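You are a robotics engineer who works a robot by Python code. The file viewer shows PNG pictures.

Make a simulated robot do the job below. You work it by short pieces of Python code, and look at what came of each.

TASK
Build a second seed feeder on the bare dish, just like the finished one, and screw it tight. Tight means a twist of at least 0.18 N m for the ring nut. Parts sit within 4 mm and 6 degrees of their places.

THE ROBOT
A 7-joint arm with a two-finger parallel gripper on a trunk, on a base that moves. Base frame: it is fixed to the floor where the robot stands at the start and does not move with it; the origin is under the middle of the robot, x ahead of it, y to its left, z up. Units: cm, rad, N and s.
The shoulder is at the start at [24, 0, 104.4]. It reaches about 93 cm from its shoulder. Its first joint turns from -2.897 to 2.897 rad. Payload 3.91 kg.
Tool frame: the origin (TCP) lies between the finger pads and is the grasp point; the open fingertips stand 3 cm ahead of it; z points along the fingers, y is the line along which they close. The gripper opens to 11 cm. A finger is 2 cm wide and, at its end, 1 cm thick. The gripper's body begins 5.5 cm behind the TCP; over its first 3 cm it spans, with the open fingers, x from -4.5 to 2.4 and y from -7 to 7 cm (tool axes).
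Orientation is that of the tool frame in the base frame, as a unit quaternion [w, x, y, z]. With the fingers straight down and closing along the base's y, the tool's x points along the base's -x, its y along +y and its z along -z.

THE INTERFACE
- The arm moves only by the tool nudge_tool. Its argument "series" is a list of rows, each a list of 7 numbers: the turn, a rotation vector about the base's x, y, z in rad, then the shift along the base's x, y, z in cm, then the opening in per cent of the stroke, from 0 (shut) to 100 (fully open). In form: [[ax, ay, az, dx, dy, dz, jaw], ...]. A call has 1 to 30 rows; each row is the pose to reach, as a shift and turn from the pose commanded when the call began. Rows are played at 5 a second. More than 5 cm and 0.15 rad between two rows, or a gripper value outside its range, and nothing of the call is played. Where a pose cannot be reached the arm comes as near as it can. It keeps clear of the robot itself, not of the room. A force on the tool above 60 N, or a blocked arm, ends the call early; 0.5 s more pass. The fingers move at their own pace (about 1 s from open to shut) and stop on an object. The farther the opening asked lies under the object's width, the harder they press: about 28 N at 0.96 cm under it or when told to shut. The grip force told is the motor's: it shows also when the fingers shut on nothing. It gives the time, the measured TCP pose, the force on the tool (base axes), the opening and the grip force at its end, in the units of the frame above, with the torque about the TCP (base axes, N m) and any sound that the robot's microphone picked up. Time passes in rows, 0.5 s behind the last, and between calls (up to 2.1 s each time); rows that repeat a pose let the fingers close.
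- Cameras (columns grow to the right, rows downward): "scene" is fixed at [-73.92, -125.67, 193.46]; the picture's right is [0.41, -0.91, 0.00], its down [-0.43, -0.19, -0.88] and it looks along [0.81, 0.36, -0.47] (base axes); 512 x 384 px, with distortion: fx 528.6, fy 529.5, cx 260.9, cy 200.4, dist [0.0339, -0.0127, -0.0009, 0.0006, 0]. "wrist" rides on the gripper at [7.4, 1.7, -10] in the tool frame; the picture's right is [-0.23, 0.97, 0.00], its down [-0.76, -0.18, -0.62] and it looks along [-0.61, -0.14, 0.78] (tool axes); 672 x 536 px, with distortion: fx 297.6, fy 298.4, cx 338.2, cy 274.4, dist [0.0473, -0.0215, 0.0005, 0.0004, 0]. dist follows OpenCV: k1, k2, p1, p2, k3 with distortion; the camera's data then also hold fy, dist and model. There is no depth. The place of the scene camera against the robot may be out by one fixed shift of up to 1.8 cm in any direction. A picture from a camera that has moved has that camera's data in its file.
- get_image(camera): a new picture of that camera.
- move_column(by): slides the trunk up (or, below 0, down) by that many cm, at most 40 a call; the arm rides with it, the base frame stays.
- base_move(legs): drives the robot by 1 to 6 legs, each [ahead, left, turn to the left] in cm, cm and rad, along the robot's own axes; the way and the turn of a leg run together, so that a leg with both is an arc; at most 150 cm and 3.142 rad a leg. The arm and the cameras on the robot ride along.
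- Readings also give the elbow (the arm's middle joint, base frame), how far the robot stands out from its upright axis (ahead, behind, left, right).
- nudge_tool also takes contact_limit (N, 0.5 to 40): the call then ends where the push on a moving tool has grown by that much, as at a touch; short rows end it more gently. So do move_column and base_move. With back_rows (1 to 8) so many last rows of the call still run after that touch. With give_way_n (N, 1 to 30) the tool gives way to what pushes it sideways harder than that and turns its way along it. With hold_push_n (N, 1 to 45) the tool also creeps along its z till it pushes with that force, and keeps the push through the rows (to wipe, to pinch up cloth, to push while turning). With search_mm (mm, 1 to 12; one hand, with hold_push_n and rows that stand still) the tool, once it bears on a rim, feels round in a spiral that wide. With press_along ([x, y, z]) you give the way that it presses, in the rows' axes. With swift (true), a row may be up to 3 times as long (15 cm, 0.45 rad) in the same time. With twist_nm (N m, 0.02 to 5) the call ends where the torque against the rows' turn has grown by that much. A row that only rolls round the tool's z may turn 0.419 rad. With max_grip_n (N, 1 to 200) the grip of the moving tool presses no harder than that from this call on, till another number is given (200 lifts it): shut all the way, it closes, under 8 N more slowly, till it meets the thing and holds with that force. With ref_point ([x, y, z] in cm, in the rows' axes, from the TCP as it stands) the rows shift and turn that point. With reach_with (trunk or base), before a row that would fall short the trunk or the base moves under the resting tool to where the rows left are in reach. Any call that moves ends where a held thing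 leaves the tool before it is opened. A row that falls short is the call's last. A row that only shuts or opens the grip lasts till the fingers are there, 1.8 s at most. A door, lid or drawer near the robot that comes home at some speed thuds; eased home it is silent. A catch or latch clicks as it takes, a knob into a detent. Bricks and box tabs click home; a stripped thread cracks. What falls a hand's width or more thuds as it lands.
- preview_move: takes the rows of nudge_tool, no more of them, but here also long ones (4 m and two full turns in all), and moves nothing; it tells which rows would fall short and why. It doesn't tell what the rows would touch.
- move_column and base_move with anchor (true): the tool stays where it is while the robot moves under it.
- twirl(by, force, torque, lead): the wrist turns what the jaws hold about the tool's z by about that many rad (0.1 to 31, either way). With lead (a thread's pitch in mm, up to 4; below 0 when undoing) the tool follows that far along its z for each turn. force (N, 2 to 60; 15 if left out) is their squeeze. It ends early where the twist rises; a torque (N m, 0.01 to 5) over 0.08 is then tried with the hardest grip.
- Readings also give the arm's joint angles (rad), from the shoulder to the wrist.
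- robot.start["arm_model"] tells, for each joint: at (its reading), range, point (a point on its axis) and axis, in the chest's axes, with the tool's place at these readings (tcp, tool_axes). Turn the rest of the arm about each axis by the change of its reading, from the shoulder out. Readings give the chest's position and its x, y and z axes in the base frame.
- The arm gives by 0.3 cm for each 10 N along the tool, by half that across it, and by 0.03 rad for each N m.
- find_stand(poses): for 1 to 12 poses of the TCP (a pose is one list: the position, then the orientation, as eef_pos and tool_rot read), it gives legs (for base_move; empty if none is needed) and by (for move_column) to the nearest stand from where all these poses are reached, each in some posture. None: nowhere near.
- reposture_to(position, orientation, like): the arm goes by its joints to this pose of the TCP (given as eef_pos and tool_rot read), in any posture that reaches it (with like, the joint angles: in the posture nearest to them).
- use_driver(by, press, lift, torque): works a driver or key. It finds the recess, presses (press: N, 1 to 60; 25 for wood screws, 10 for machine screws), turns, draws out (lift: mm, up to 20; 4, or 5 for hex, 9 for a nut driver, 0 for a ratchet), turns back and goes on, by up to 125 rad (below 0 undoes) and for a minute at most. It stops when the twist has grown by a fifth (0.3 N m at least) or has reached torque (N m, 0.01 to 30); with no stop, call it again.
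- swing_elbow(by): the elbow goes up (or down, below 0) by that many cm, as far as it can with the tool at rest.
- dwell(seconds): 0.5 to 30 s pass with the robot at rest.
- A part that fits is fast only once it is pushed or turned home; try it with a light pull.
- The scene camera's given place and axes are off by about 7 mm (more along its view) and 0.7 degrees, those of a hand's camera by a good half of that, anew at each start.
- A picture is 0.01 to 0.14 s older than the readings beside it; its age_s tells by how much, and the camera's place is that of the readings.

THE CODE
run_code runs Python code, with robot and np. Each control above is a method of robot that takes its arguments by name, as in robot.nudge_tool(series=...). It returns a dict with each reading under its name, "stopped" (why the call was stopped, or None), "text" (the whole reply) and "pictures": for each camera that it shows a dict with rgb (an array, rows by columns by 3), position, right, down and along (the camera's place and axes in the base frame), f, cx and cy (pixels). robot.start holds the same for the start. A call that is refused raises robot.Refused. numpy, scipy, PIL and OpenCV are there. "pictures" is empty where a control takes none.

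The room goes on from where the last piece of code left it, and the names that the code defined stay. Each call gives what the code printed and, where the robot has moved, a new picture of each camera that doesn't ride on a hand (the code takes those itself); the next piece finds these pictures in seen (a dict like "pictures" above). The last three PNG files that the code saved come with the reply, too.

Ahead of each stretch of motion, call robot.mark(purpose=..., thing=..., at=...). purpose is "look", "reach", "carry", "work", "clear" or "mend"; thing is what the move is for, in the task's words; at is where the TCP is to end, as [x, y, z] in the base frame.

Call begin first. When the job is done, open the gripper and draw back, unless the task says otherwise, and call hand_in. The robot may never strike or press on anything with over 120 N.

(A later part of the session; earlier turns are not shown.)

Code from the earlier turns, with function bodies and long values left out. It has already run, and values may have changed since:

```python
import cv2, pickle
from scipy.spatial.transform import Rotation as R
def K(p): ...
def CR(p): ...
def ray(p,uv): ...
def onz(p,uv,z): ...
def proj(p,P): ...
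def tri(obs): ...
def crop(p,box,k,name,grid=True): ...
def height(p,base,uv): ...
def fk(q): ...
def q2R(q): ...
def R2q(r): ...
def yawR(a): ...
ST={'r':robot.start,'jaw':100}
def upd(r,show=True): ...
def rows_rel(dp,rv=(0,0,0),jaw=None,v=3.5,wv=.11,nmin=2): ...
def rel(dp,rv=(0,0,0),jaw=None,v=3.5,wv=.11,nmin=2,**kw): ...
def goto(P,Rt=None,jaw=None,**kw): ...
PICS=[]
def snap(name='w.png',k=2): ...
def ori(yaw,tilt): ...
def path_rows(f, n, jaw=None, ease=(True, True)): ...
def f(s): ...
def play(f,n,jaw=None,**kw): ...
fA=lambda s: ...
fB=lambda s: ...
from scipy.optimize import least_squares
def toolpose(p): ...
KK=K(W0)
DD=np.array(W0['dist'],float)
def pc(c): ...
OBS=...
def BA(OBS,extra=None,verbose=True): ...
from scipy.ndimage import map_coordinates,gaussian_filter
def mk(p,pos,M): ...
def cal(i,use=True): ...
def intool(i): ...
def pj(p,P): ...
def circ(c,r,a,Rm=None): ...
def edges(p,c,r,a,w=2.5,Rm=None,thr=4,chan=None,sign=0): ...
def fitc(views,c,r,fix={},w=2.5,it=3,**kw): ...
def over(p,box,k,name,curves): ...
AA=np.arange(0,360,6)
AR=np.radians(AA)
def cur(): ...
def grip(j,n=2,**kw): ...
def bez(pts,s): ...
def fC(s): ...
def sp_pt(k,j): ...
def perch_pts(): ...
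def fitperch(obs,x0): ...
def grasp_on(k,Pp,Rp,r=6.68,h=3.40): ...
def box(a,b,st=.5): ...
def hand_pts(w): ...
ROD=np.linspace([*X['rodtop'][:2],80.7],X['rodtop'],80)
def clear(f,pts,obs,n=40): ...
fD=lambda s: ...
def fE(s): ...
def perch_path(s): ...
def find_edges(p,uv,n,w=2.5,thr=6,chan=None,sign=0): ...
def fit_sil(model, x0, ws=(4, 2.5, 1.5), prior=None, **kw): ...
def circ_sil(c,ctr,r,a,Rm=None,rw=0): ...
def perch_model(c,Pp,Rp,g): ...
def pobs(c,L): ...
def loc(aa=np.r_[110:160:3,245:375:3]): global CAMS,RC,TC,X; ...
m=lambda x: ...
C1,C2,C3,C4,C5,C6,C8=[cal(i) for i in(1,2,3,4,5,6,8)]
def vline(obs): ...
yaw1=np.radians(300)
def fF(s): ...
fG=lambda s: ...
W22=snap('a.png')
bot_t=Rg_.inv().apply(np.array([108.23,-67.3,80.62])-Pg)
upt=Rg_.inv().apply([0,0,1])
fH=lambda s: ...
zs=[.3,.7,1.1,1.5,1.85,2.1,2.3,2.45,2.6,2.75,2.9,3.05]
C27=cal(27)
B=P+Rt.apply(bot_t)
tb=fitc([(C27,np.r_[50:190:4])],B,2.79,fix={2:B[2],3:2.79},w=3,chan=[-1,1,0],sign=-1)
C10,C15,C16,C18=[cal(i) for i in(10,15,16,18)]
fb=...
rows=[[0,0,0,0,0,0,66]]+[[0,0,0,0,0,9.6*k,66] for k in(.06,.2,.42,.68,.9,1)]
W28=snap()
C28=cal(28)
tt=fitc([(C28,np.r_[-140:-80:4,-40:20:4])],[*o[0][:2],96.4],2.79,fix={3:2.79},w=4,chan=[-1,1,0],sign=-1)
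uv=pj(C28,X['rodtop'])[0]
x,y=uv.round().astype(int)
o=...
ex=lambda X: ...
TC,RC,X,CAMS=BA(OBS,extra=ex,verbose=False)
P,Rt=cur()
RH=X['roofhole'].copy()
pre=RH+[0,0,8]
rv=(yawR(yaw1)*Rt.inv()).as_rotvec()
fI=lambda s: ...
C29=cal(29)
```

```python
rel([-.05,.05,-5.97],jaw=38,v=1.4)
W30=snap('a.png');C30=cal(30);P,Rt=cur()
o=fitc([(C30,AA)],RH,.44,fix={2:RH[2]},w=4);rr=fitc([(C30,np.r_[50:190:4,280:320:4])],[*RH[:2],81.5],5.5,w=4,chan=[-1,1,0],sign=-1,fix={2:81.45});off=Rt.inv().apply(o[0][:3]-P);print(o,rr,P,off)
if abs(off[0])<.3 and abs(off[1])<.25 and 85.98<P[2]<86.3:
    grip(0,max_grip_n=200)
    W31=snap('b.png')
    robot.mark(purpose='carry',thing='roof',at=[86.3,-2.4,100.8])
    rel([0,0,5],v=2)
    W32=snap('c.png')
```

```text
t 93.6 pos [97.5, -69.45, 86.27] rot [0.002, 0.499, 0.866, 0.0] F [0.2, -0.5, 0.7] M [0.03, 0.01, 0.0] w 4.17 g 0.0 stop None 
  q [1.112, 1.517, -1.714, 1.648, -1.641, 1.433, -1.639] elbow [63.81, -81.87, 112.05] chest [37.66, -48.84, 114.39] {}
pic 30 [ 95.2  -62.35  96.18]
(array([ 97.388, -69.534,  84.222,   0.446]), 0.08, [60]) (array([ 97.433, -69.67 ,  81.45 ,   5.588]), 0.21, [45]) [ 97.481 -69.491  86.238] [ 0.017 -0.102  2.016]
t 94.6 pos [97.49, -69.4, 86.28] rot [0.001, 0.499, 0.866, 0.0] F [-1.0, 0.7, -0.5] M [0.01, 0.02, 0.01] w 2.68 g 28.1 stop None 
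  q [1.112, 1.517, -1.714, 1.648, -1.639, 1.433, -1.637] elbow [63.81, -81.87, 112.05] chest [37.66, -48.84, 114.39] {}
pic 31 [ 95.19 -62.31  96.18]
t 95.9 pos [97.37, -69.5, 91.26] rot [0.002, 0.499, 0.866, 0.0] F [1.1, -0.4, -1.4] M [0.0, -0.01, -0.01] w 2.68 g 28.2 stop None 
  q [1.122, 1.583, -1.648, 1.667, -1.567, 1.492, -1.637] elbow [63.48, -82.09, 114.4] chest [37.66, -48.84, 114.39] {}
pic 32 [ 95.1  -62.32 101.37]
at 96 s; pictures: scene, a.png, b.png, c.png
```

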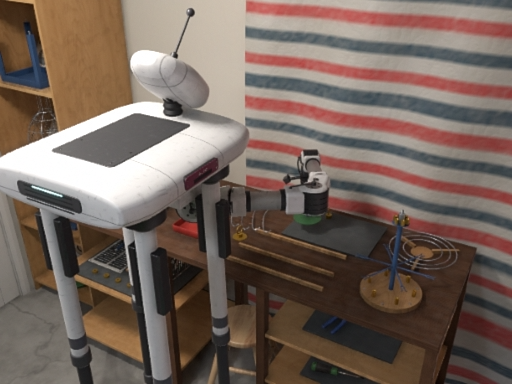

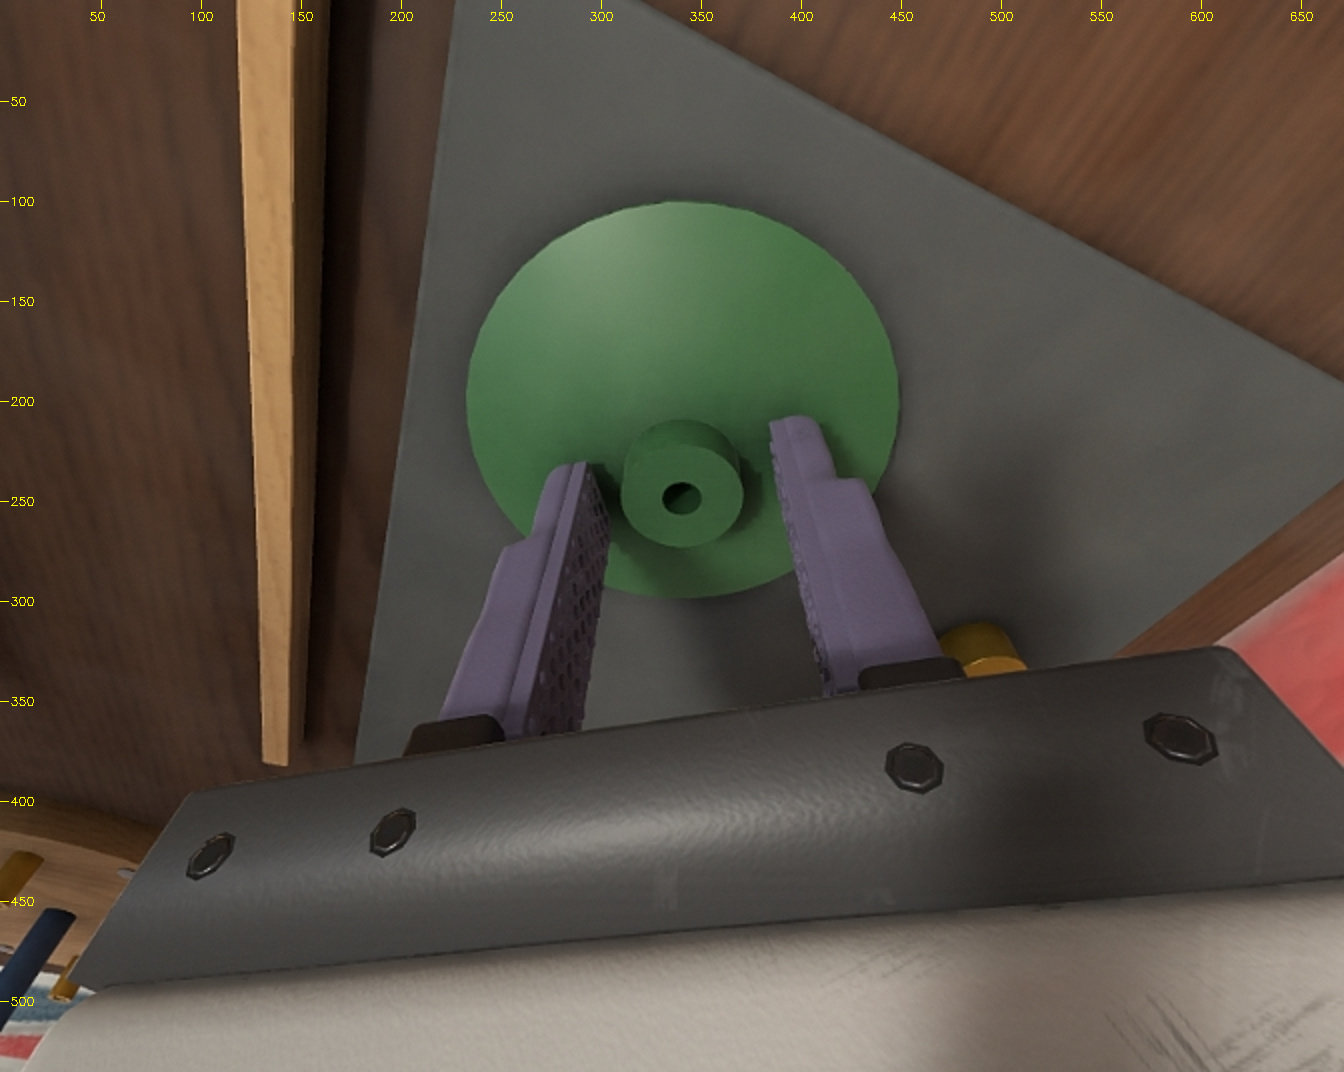

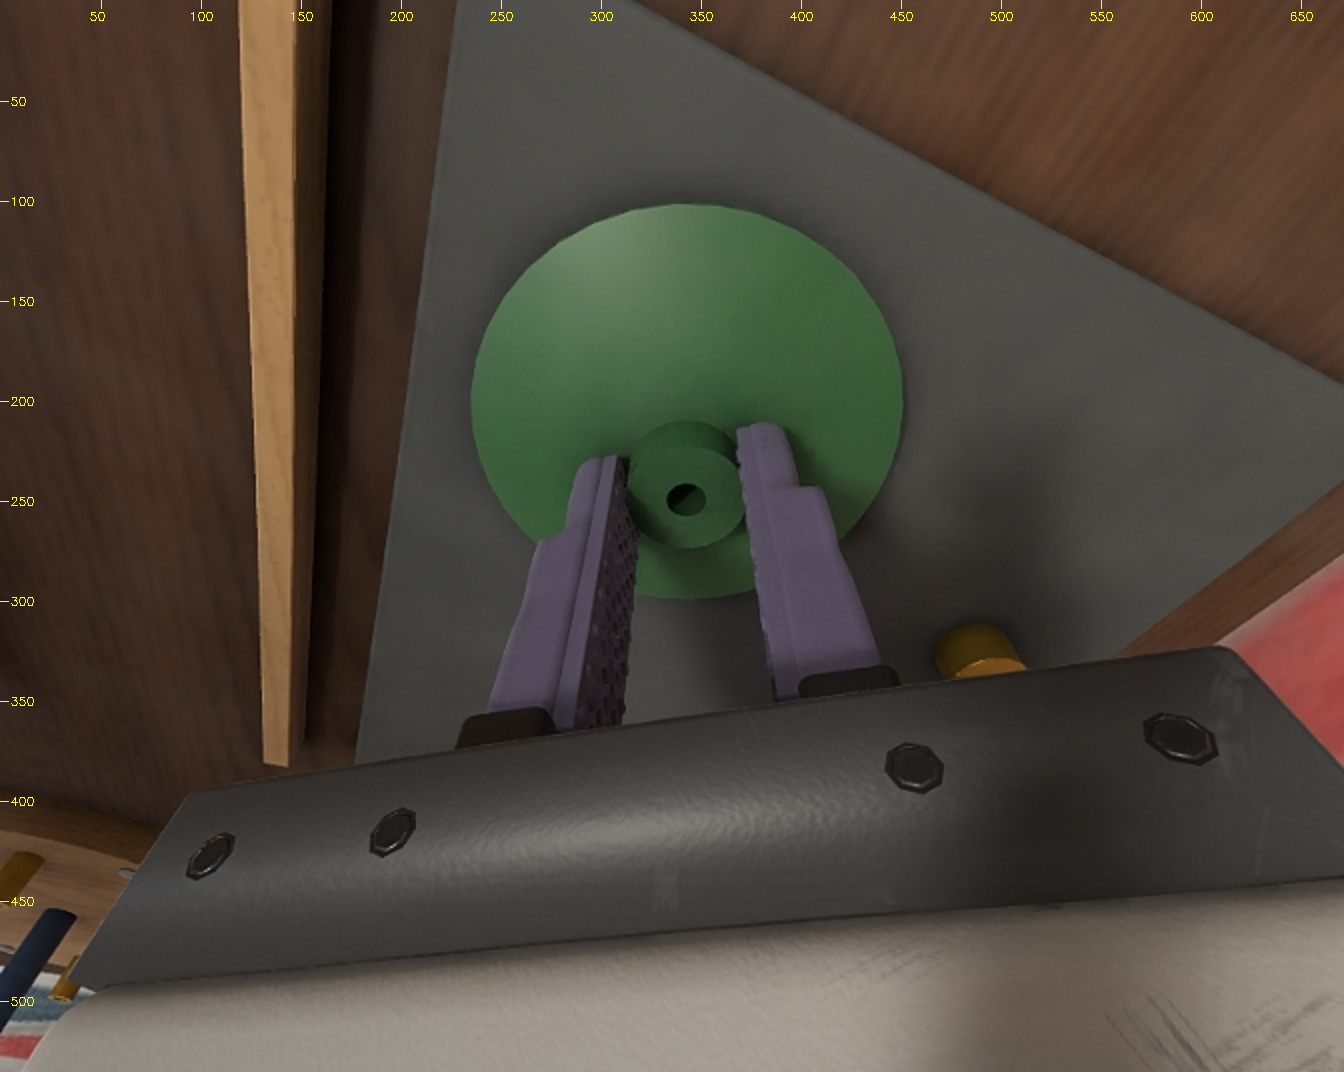

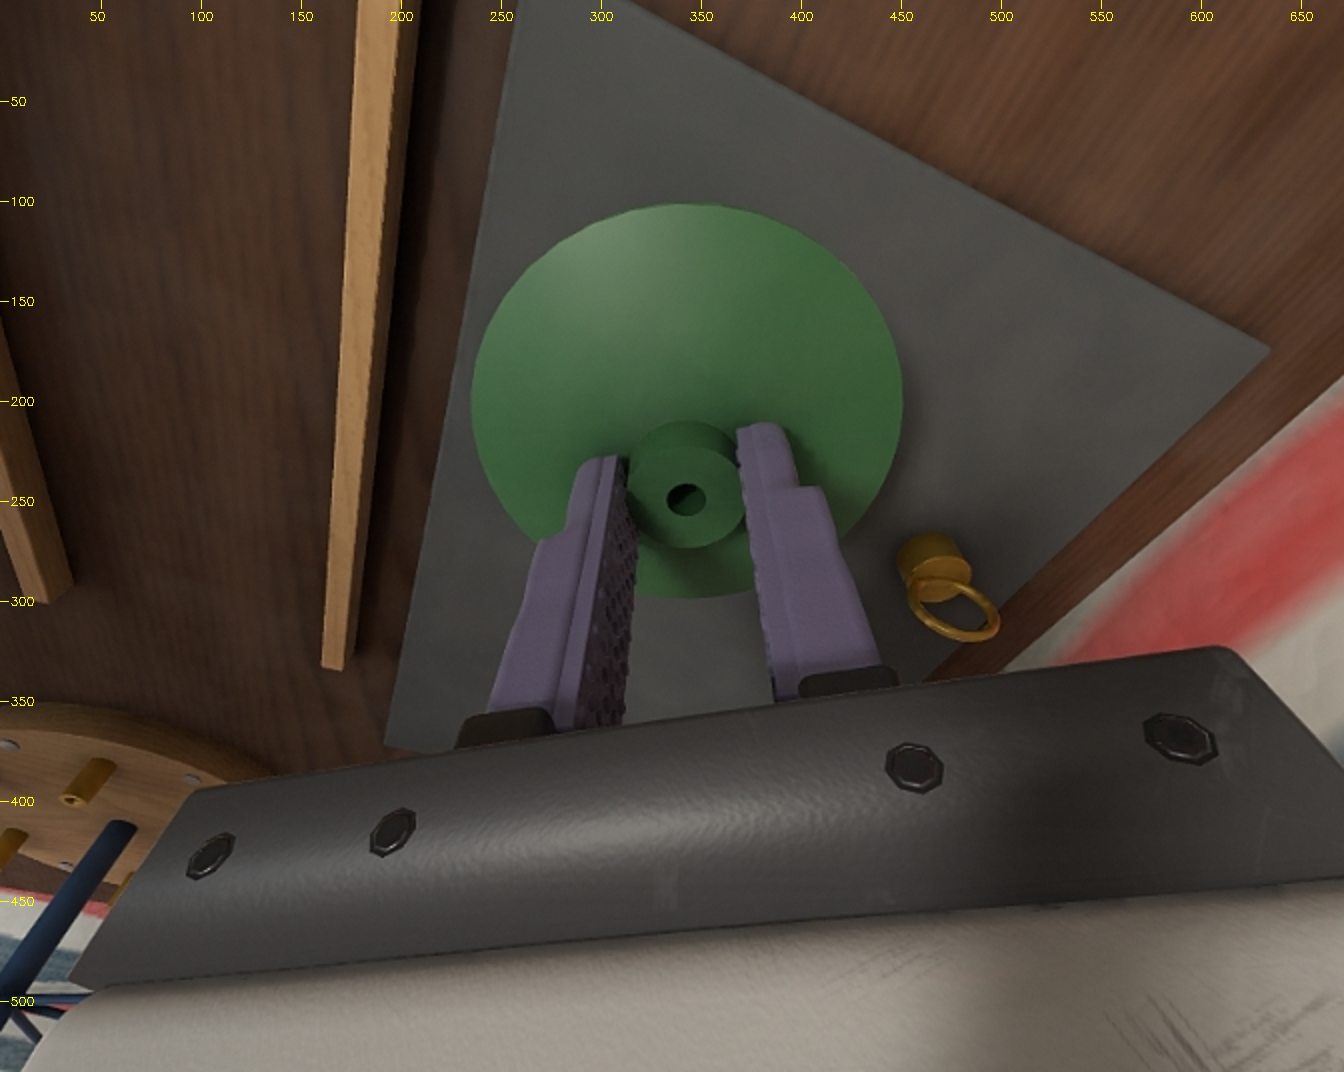

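```python
T32=intool(32);P31,R31=toolpose(PICS[31])
o=fitc([(T32,AA)],[0,0,2.02],.445,fix={2:2.02},w=4);print(o);hole_t=o[0][:3];upt=R31.inv().apply([0,0,1])
P,Rt=cur();RT=X['rodtop2'].copy();Rv=yawR(yaw1);end=RT+[0,0,6.8]-Rv.apply([*hole_t[:2],0]);rv=(Rv*Rt.inv()).as_rotvec()
fJ=lambda s:(bez([P,[97,-58,101],[90,-12,116],end],s),R.from_rotvec(rv*s)*Rt)
roof_t=np.vstack([circ([0,0,z],r,AR) for r,z in[(5.6,4.9),(4,4.9),(2.5,5.6),(1.3,5.6),(.4,5.6)]])
c=clear(fJ,roof_t,{'rod':ROD});print(c)
def gray(p): return cv2.cvtColor(p['rgb'],cv2.COLOR_RGB2GRAY)
def warp_plane(cs,cd,n,d):
    # picture of cs redrawn as seen from cd, for the plane n.x=d
    g=np.mgrid[0:536,0:672][::-1].reshape(2,-1).T.astype(float)
    u=cv2.undistortPoints(g[:,None],KK,DD)[:,0];D=np.c_[u,np.ones(len(u))]@CR(cd).T
    Q=cd['position']+D*((d-cd['position']@n)/(D@n))[:,None];m=pj(cs,Q).reshape(536,672,2).astype(np.float32)
    return cv2.remap(gray(cs),m[...,0],m[...,1],cv2.INTER_CUBIC)
def onplane(c,uv,n,d):
    u=cv2.undistortPoints(np.array(uv,float)[:,None],KK,DD)[:,0];D=np.c_[u,np.ones(len(u))]@CR(c).T
    return c['position']+D*((d-c['position']@n)/(D@n))[:,None]
def norm(g):
    g=g.astype(float);m=gaussian_filter(g,8);return np.clip(128+160*(gaussian_filter(g,.7)-m)/(m+10),0,255).astype(np.uint8)
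def track(cs,cd,Q,n,d,win=15):
    w=warp_plane(cs,cd,n,d);u0=pj(cd,Q).astype(np.float32)
    u1,st,er=cv2.calcOpticalFlowPyrLK(norm(w),norm(gray(cd)),u0[:,None],None,winSize=(win,win),maxLevel=1)
    ok=(st[:,0]==1)&(np.linalg.norm(u1[:,0]-u0,axis=1)<6)&(u0[:,0]>10)&(u0[:,0]<660)&(u0[:,1]>10)&(u0[:,1]<310)&(er[:,0]<12)
    return u1[:,0].astype(float),ok
C25,C26,C28=cal(25),cal(26),cal(28)
cp=[tri([(C25,a),(C26,b),(C28,c_)]) for a,b,c_ in[((500.5,143),(602.5,210),(552,176.5)),((506.5,69),(615,93),(561,80))]];print(cp)
cp=np.array([cp[0][0],cp[1][0],X['cardc']]);nC=np.cross(cp[1]-cp[0],cp[2]-cp[0]);nC/=np.linalg.norm(nC);dC=nC@cp[0]
mask=np.zeros((536,672),np.uint8);cv2.fillPoly(mask,[np.array([[468,205],[610,15],[660,15],[660,310],[590,310]])],255)
f0=cv2.goodFeaturesToTrack(gray(W28),150,.03,6,mask=mask)[:,0].astype(float)
for it in range(2):
    QC=onplane(C28,f0,nC,dC);u5,k5=track(C28,C25,QC,nC,dC);u6,k6=track(C28,C26,QC,nC,dC)
    Z=np.array([tri([(C28,f0[j]),(C25,u5[j])]+([(C26,u6[j])] if k6[j] else []))[0] for j in np.where(k5)[0]])
    s=least_squares(lambda y:Z[:,0]-(y[0]+y[1]*Z[:,1]+y[2]*(Z[:,2]-80)),[102,.1,.4],loss='soft_l1',f_scale=.05);y=s.x
    nC=np.array([1,-y[1],-y[2]]);dC=(y[0]-80*y[2])/np.linalg.norm(nC);nC/=np.linalg.norm(nC);print(k5.sum(),k6.sum(),y,np.median(abs(s.fun)))
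QC=onplane(C28,f0,nC,dC)
g=np.array([(x,y) for x in range(152,222,14) for y in range(20,235,14)]+[(x,y) for x in range(455,560,14) for y in range(20,150,14) if x+.75*y<570]);nT=np.array([0,0,1.]);QT=onplane(C28,g,nT,80.3)
def locate(i):
    c=cal(i,False)
    for it in range(2):
        a,ka=track(C28,c,QC,nC,dC);b,kb=track(C28,c,QT,nT,80.3,25)
        Q=np.vstack([QC[ka],QT[kb]]);U=np.vstack([a[ka],b[kb]]);sg=np.r_[np.full(ka.sum(),.3),np.full(kb.sum(),.6)][:,None];c0=cal(i,False)
        cam=lambda x:mk(c0,c0['position']+x[:3],R.from_rotvec(x[3:]).as_matrix()@CR(c0))
        s=least_squares(lambda x:np.r_[((pj(cam(x),Q)-U)/sg).ravel(),x[:3]/.08,x[3:]/.002],np.zeros(6),loss='soft_l1',x_scale='jac');c=cam(s.x)
    print('locate',ka.sum(),kb.sum(),s.x[:3],s.x[3:]*1000,np.median(abs(s.fun)).round(2))
    Rt=R.from_matrix(CR(c))*RC.inv();return c,c['position']-Rt.apply(TC),Rt
if c['rod'][0]>1:
    play(fJ,26);W33=snap();C33,P,Rt=locate(33);print(P+Rt.apply(hole_t),Rt.apply(upt),RT)
```

```text
(array([-0.045, -0.009,  2.02 ,  0.447]), 0.07, [60])
{'rod': (1.28, 1.0), 'zmin': 85.7}
[(array([106.592,   0.378,  86.062]), [0.04, 0.05, 0.04]), (array([104.664,   7.366,  81.245]), [0.03, 0.05, 0.06])]
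87 37 [102.864   0.146   0.59 ] 0.01850409562669597
87 37 [102.864   0.146   0.59 ] 0.018111393617317617
t 101.4 pos [86.32, -2.21, 106.88] rot [-0.002, 0.5, 0.866, 0.001] F [-0.2, -0.1, -0.4] M [0.03, -0.01, -0.01] w 2.68 g 28.4 stop None 
  q [-0.339, 1.847, -1.592, 1.237, -1.302, 1.639, -0.599] elbow [80.14, -37.56, 123.94] chest [37.71, -48.89, 114.24] {}
pic 33 [ 84.14   5.02 116.91]
locate 98 98 [-0.061  0.025  0.089] [-0.283  0.06  -0.263] 0.09
[ 86.299  -2.208 104.965] [ 0.003 -0.004  1.   ] [ 86.324  -2.397 100.294]
at 101 s; pictures: scene, w.png
```

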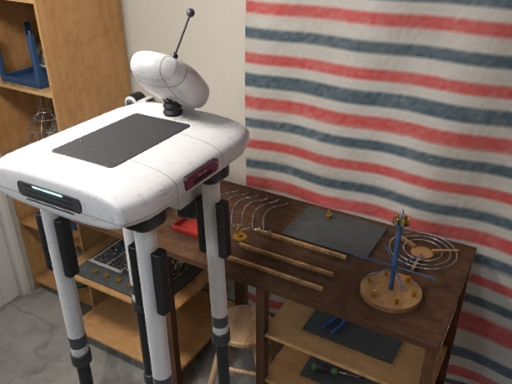

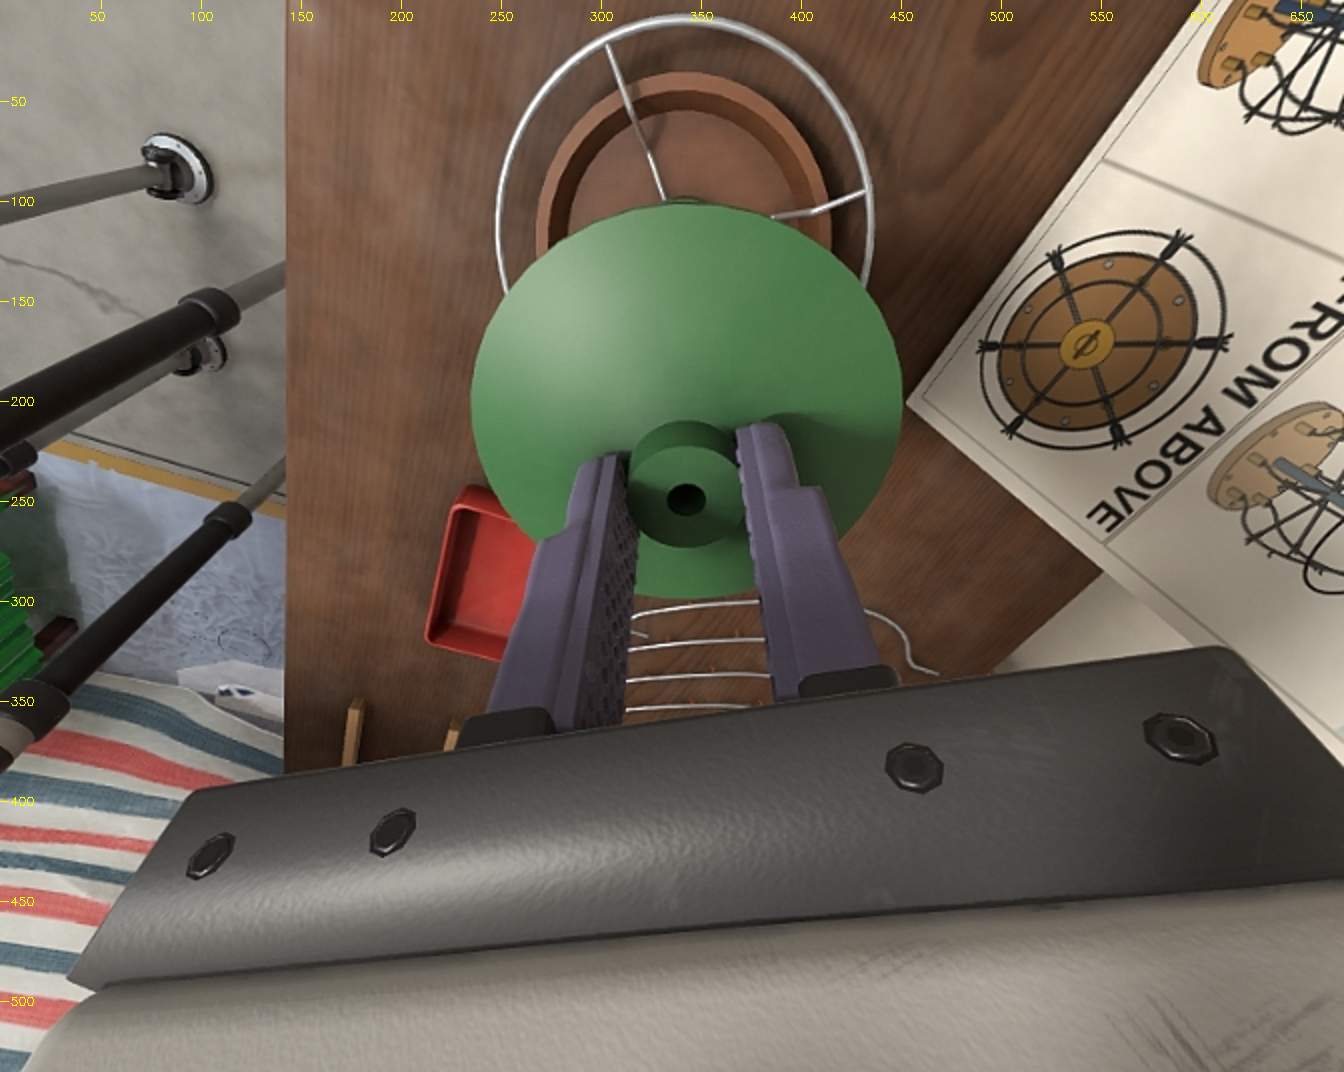

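```python
RT=onz(C28,(342.7,218.3),100.294);print(RT)
H=P+Rt.apply(hole_t);u=Rt.apply(upt)
rel([*(RT-H)[:2],-.8],rv=np.cross(u,[0,0,1])*.7,v=.4,contact_limit=4)
W34=snap(None);C34,P,Rt=locate(34);H=P+Rt.apply(hole_t);print(H,Rt.apply(upt));d=(RT-H)[:2];print(d)
if np.linalg.norm(d)<.2:
    zs=np.r_[.1,.22,np.arange(.4,2.6,.25),np.arange(2.7,4.4,.4),np.arange(4.55,5.9,.18)]
    rows=[[0,0,0,*(d*min(1,z/.2)),-float(z),0] for z in zs]
    upd(robot.nudge_tool(series=np.array(rows).tolist(),contact_limit=5))
    W35=snap();C35,P,Rt=locate(35);H=P+Rt.apply(hole_t);print(H,Rt.apply(upt))
```

```text
[ 86.32   -2.411 100.294]
t 102.4 pos [86.2, -2.37, 106.2] rot [-0.002, 0.5, 0.866, 0.001] F [-0.1, 0.6, -1.2] M [-0.01, -0.01, 0.0] w 2.68 g 27.7 stop None 
  q [-0.325, 1.836, -1.595, 1.262, -1.309, 1.625, -0.588] elbow [80.49, -38.32, 123.49] chest [37.7, -48.89, 114.24] {}
pic 34 [ 84.09   4.77 116.09]
locate 100 121 [-0.092 -0.026  0.039] [-0.435  0.314  0.23 ] 0.11
[ 86.199  -2.496 104.125] [ 0.002 -0.005  1.   ]
[0.121 0.085]
t 107.5 pos [86.45, -2.21, 101.21] rot [0.002, 0.5, 0.866, -0.002] F [-0.2, -0.2, 0.3] M [-0.03, -0.01, 0.0] w 2.67 g 27.5 stop stopped in row 23: the force on the tool changed by as much as was asked; the commanded pose now lies on the row's line, as far along as the tool got 
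  q [-0.325, 1.775, -1.644, 1.288, -1.356, 1.562, -0.578] elbow [80.75, -37.83, 121.32] chest [37.69, -48.9, 114.23] {}
pic 35 [ 84.28   4.95 111.04]
locate 58 121 [-0.086 -0.044  0.08 ] [0.787 1.727 0.13 ] 0.14
[86.401 -2.374 99.173] [0.002 0.002 1.   ]
at 108 s; pictures: scene, w.png
```

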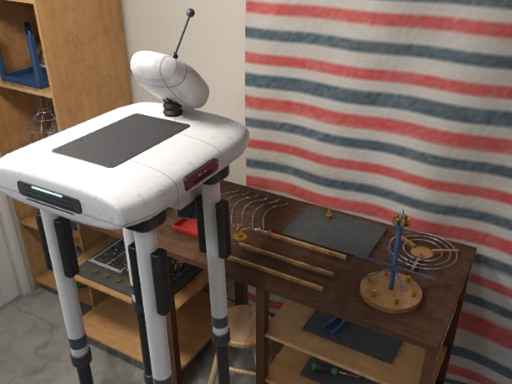

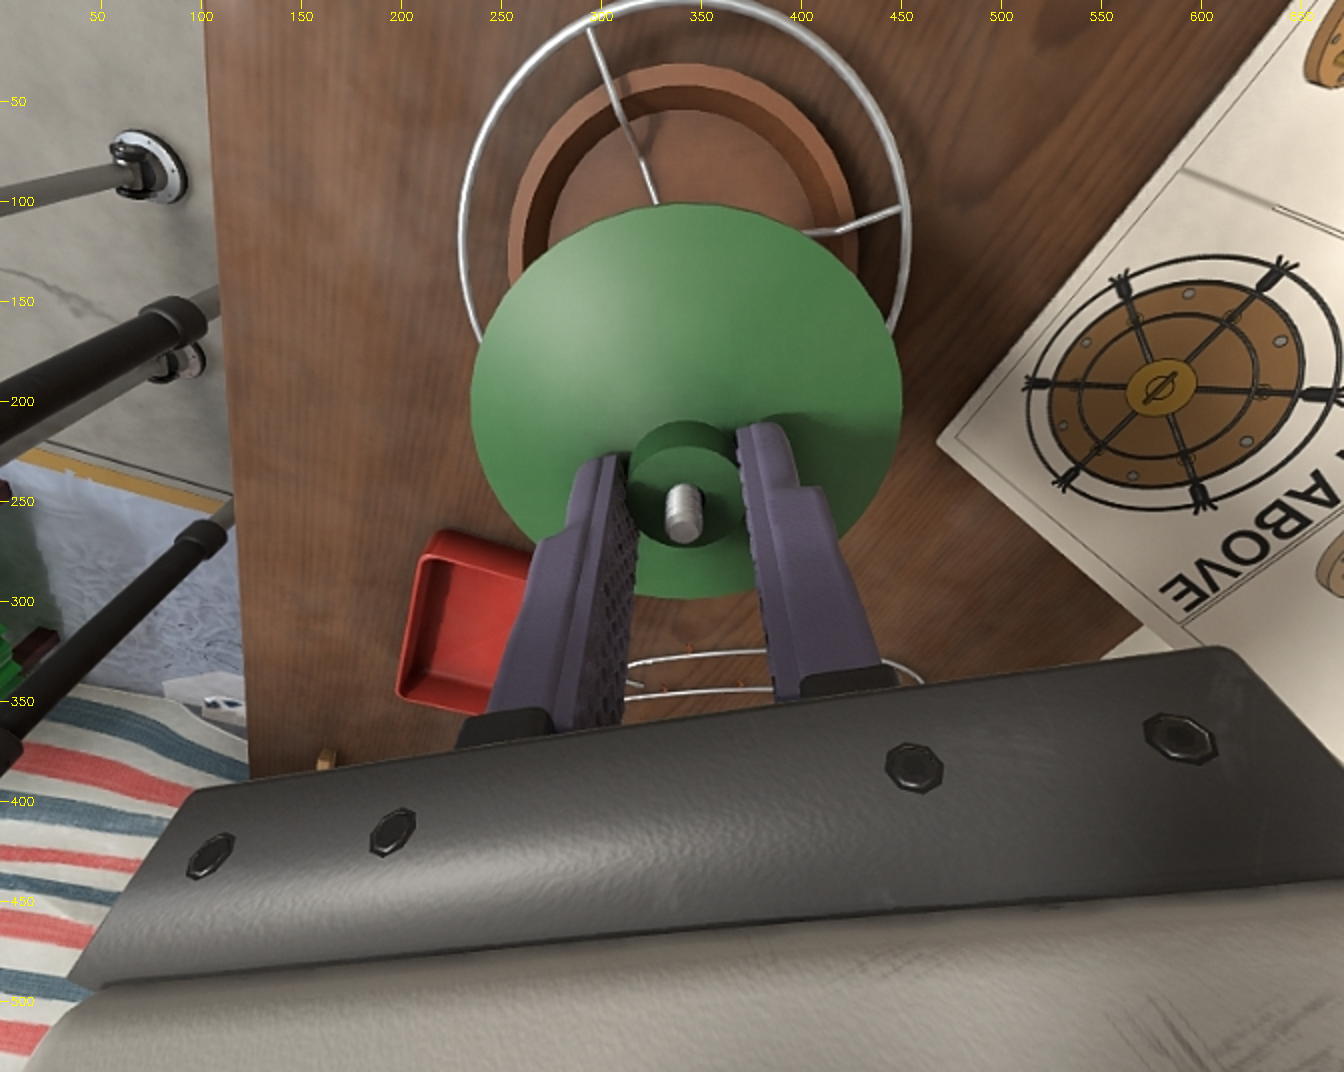

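```python
C12,C13,C2,C1=cal(12),cal(13),cal(2),cal(1)
FX=np.array([84.56,25.35])
cv=lambda L,xy=FX:[circ([*xy,z],r,AR) for r,z in L]
prof=[(5.58,96.39),(1.4,98.0),(1.4,99.17),(1.25,100.97)]
over(C12,(480,120,600,235),9,'a.png',cv(prof))
over(C2,(490,140,615,245),9,'b.png',cv(prof))
C5,C6,C8,C32,C29=[cal(i) for i in(5,6,8,32,29)]
nt=tri([(C5,(171.5,210.5)),(C6,(50.5,275)),(C32,(469,287))]);print(nt)
crop(C32,(435,255,510,330),12,'c.png')
```

```text
(array([109.835, -74.644,  82.276]), [0.04, 0.07, 0.1])
at 108 s; pictures: a.png, b.png, c.png
```

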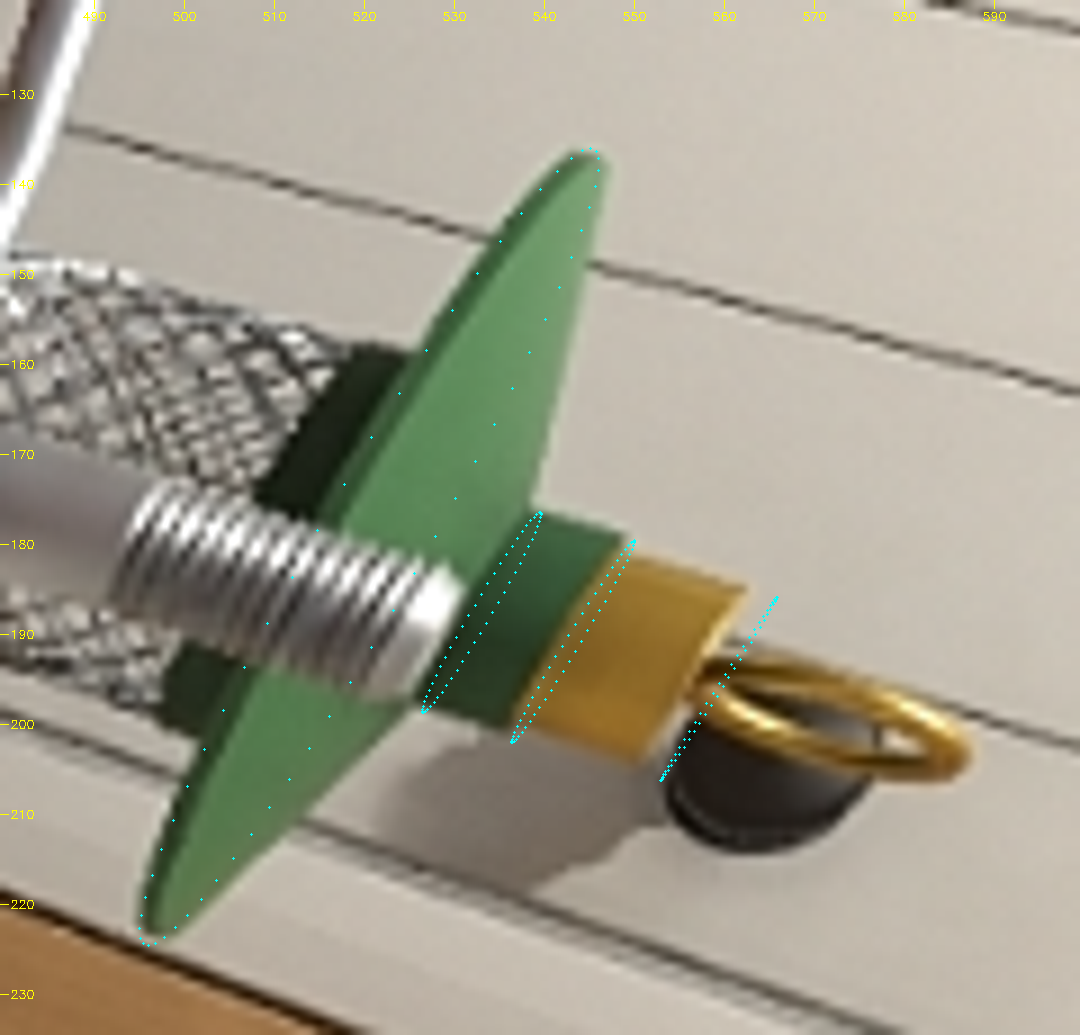

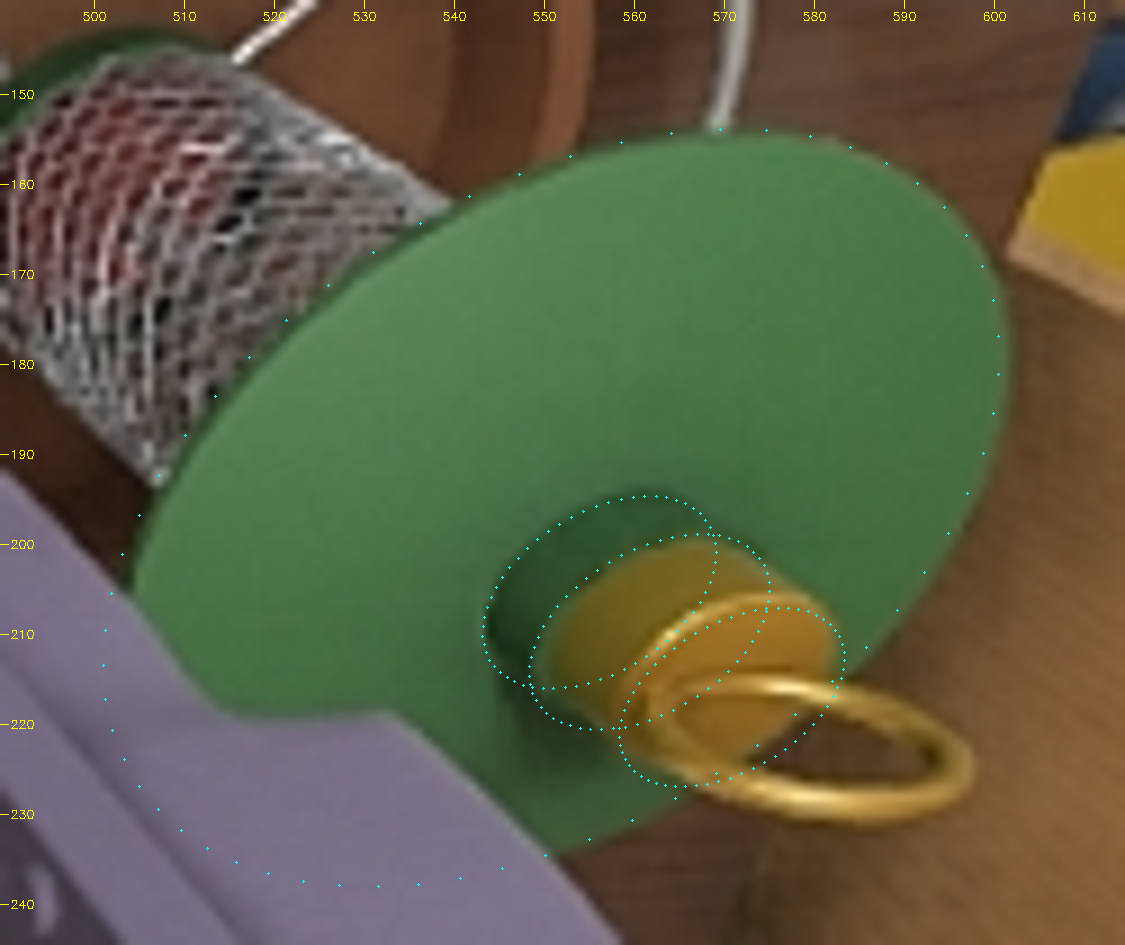

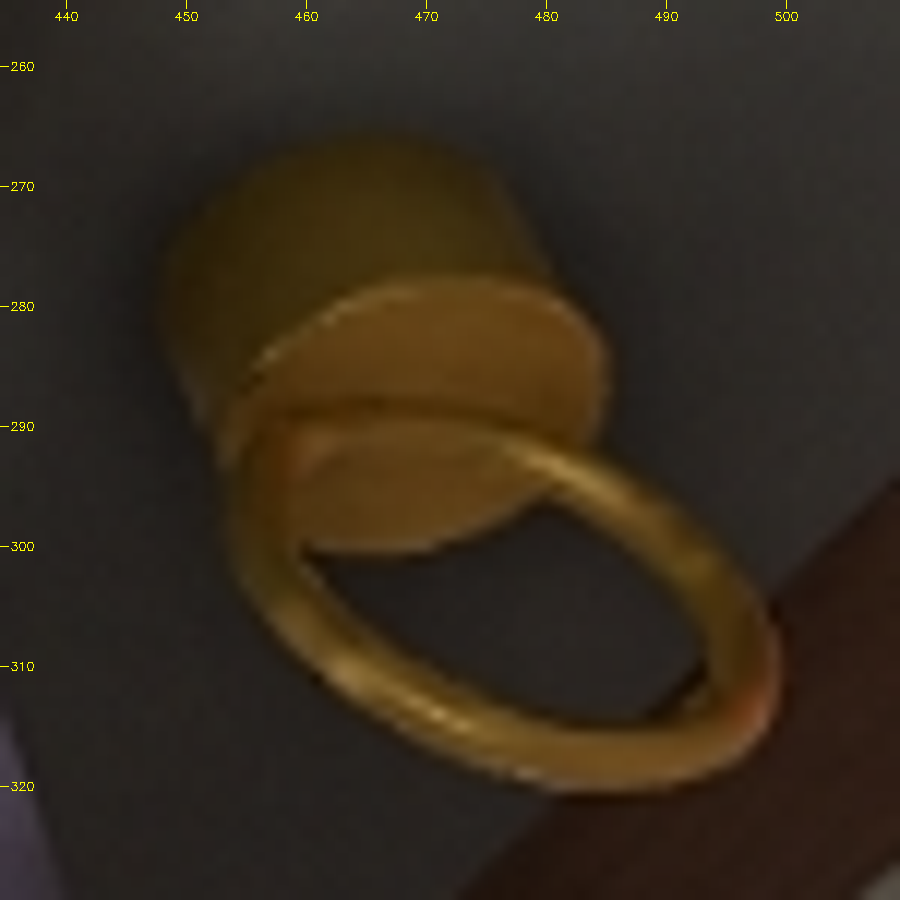

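```python
def ringR(h): return R.from_rotvec([0,0,h])*R.from_rotvec([np.pi/2,0,0])
def nut_model(x,views):
    L=[]
    for c,aa in views:
        az=np.degrees(np.arctan2(*(c['position'][:2]-x[:2])[::-1]))
        L.append(circ_sil(c,np.r_[x[:2],x[2]],x[3],az+np.r_[-70:71:7]))
        if aa is not None: L.append(circ_sil(c,np.r_[x[:2],x[2]+x[4]],x[5],aa,ringR(x[6]),.2))
    return L
V=[(C5,np.r_[10:120:6]),(C6,np.r_[100:150:6]),(C32,np.r_[-10:180:6]),(cal(30),None),(C8,np.r_[20:120:6])]
xn,*e=fit_sil(lambda x:nut_model(x,V),[109.83,-74.64,80.65,1.2,3.1,1.4,np.radians(15)],ws=(5,4,3,2),chan=[1,0,-1],sign=-1,thr=3);print(xn,np.degrees(xn[6]),e)
def nut_pts(x,hb=1.58): return np.vstack([circ(x[:3],x[3],AR),circ(x[:3]+[0,0,hb],x[3],AR),circ(x[:3]+[0,0,x[4]],x[5],AR,ringR(x[6]))])
robot.mark(purpose='clear',thing='roof',at=[86.4,-2.3,105.6])
rows=[[0,0,0,0,0,0,38]]+[[0,0,0,0,0,4.4*k,38] for k in(.1,.4,.8,1)]
ST['jaw']=38;upd(robot.nudge_tool(series=rows))
W36=snap(None);C36,P,Rt=locate(36)
uv=pj(C36,RT)[0];print(uv);x,y=uv.round().astype(int);over(C36,(x-35,y-45,x+35,y+25),14,'b.png',[circ(RT,.28,AR),circ([*RT[:2],99.15],1.4,AR)])
print('roof rim',fitc([(C36,np.r_[-20:50:4,190:250:4,280:320:4])],[*RT[:2],96.45],5.56,w=4,chan=[-1,1,0],sign=-1))
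print('roof rim on mat',fitc([(C29,np.r_[-10:50:4,190:250:4,280:320:4])],[*RH[:2],81.5],5.56,w=4,chan=[-1,1,0],sign=-1))
yawN=xn[6]-np.radians(25);Rn=yawR(yawN);pre=np.r_[xn[:2],91.5];P,Rt=cur();rv=(Rn*Rt.inv()).as_rotvec();print(rv)
fK=lambda s:(bez([P,[94,-20,109],pre+[-3,10,14],pre],s),R.from_rotvec(rv*s)*Rt)
rows=path_rows(fK,24);pv=robot.preview_move(series=rows+[[*rows[-1][:5],rows[-1][5]-7.7,38]])['text'];print(pv)
if pv.startswith('every'):
    robot.mark(purpose='reach',thing='ring nut',at=[109.8,-74.6,83.9])
    play(fK,24,jaw=38);W37=snap();C37=cal(37)
    over(C37,(290,140,400,250),9,'a.png',[nut_pts(xn)])
```

```text
[109.707 -74.693  80.972   1.219   2.996   1.498   0.166] 9.504683845823807 [0.2, [21, 19, 21, 3, 21, 32, 18, 20, 17]]
t 109.2 pos [86.56, -2.26, 105.51] rot [0.002, 0.5, 0.866, -0.002] F [0.7, -0.3, 0.3] M [0.01, -0.02, 0.0] w 4.17 g 0.1 stop None 
  q [-0.332, 1.831, -1.604, 1.251, -1.314, 1.625, -0.595] elbow [80.53, -38.08, 123.39] chest [37.7, -48.89, 114.23] {}
pic 36 [ 84.29   4.78 115.54]
locate 102 122 [-0.125  0.019  0.08 ] [0.762 0.291 0.813] 0.1
[340.283 214.839]
roof rim (array([100.168, -46.806, -15.034,  38.969]), 0.09, [37])
roof rim on mat (array([ 216.979, -450.034, -954.627,  293.743]), 0.09, [39])
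[0.004 0.002 0.776]
every row is in reach
Traceback (most recent call last):
  File "code48", line 25, in <module>
    play(fK,24,jaw=38);W37=snap();C37=cal(37)
    ~~~~^^^^^^^^^^^^^^
  File "code12", line 4, in play
    r=robot.nudge_tool(series=rows,**kw)
Refused: row 12 steps farther than a row can; nothing moved
at 109 s; pictures: scene, b.png
```

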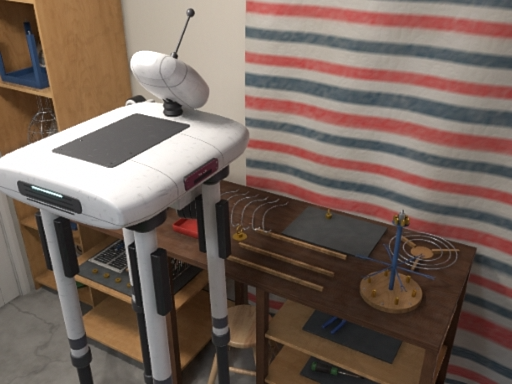

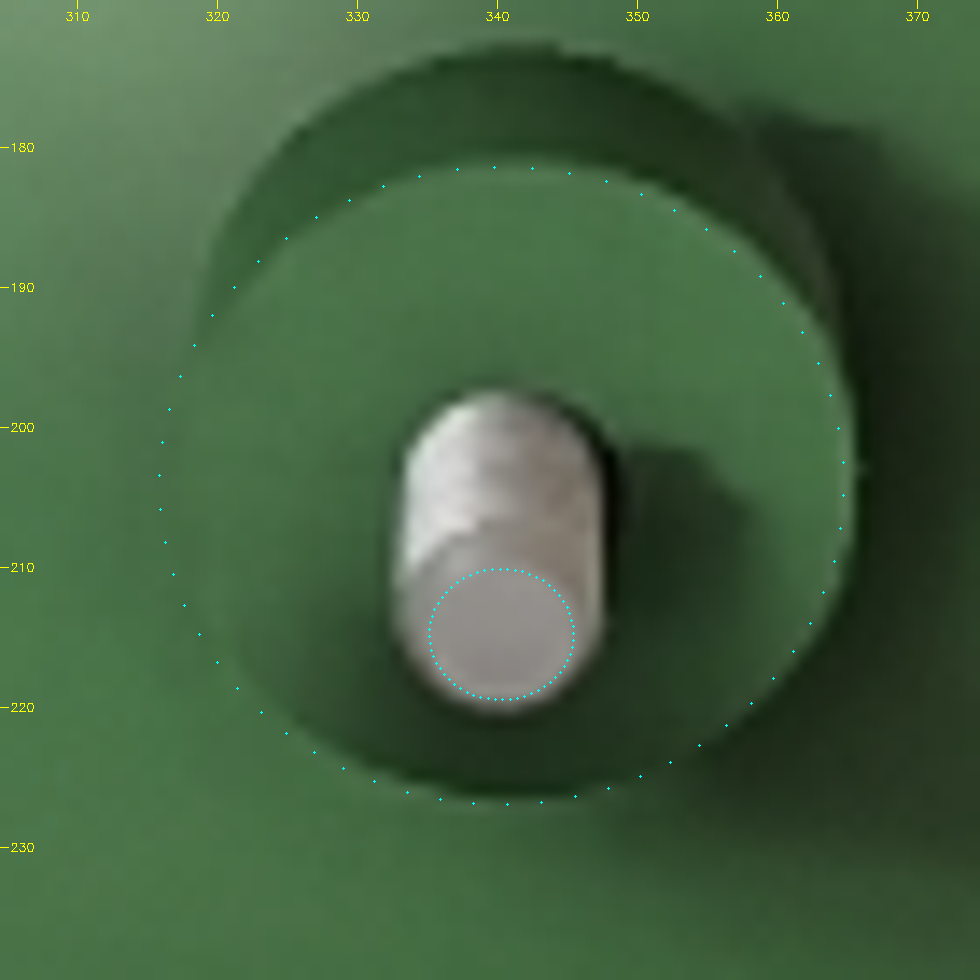

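```python
play(fK,29,jaw=38);W37=snap();C37=cal(37)
over(C37,(290,140,400,250),9,'a.png',[nut_pts(xn)])
over(C6,(0,235,120,320),9,'b.png',[nut_pts(xn)])
```

```text
t 115.6 pos [109.72, -74.79, 91.53] rot [0.0, 0.137, 0.991, 0.0] F [-0.5, -0.3, 0.3] M [0.02, 0.0, 0.0] w 4.17 g 0.1 stop None 
  q [0.78, 1.557, -1.618, 0.97, -1.557, 1.524, -2.763] elbow [73.72, -74.83, 113.58] chest [37.69, -48.89, 114.24] {}
pic 37 [103.   -71.04 101.54]
at 116 s; pictures: scene, w.png, a.png, b.png
```

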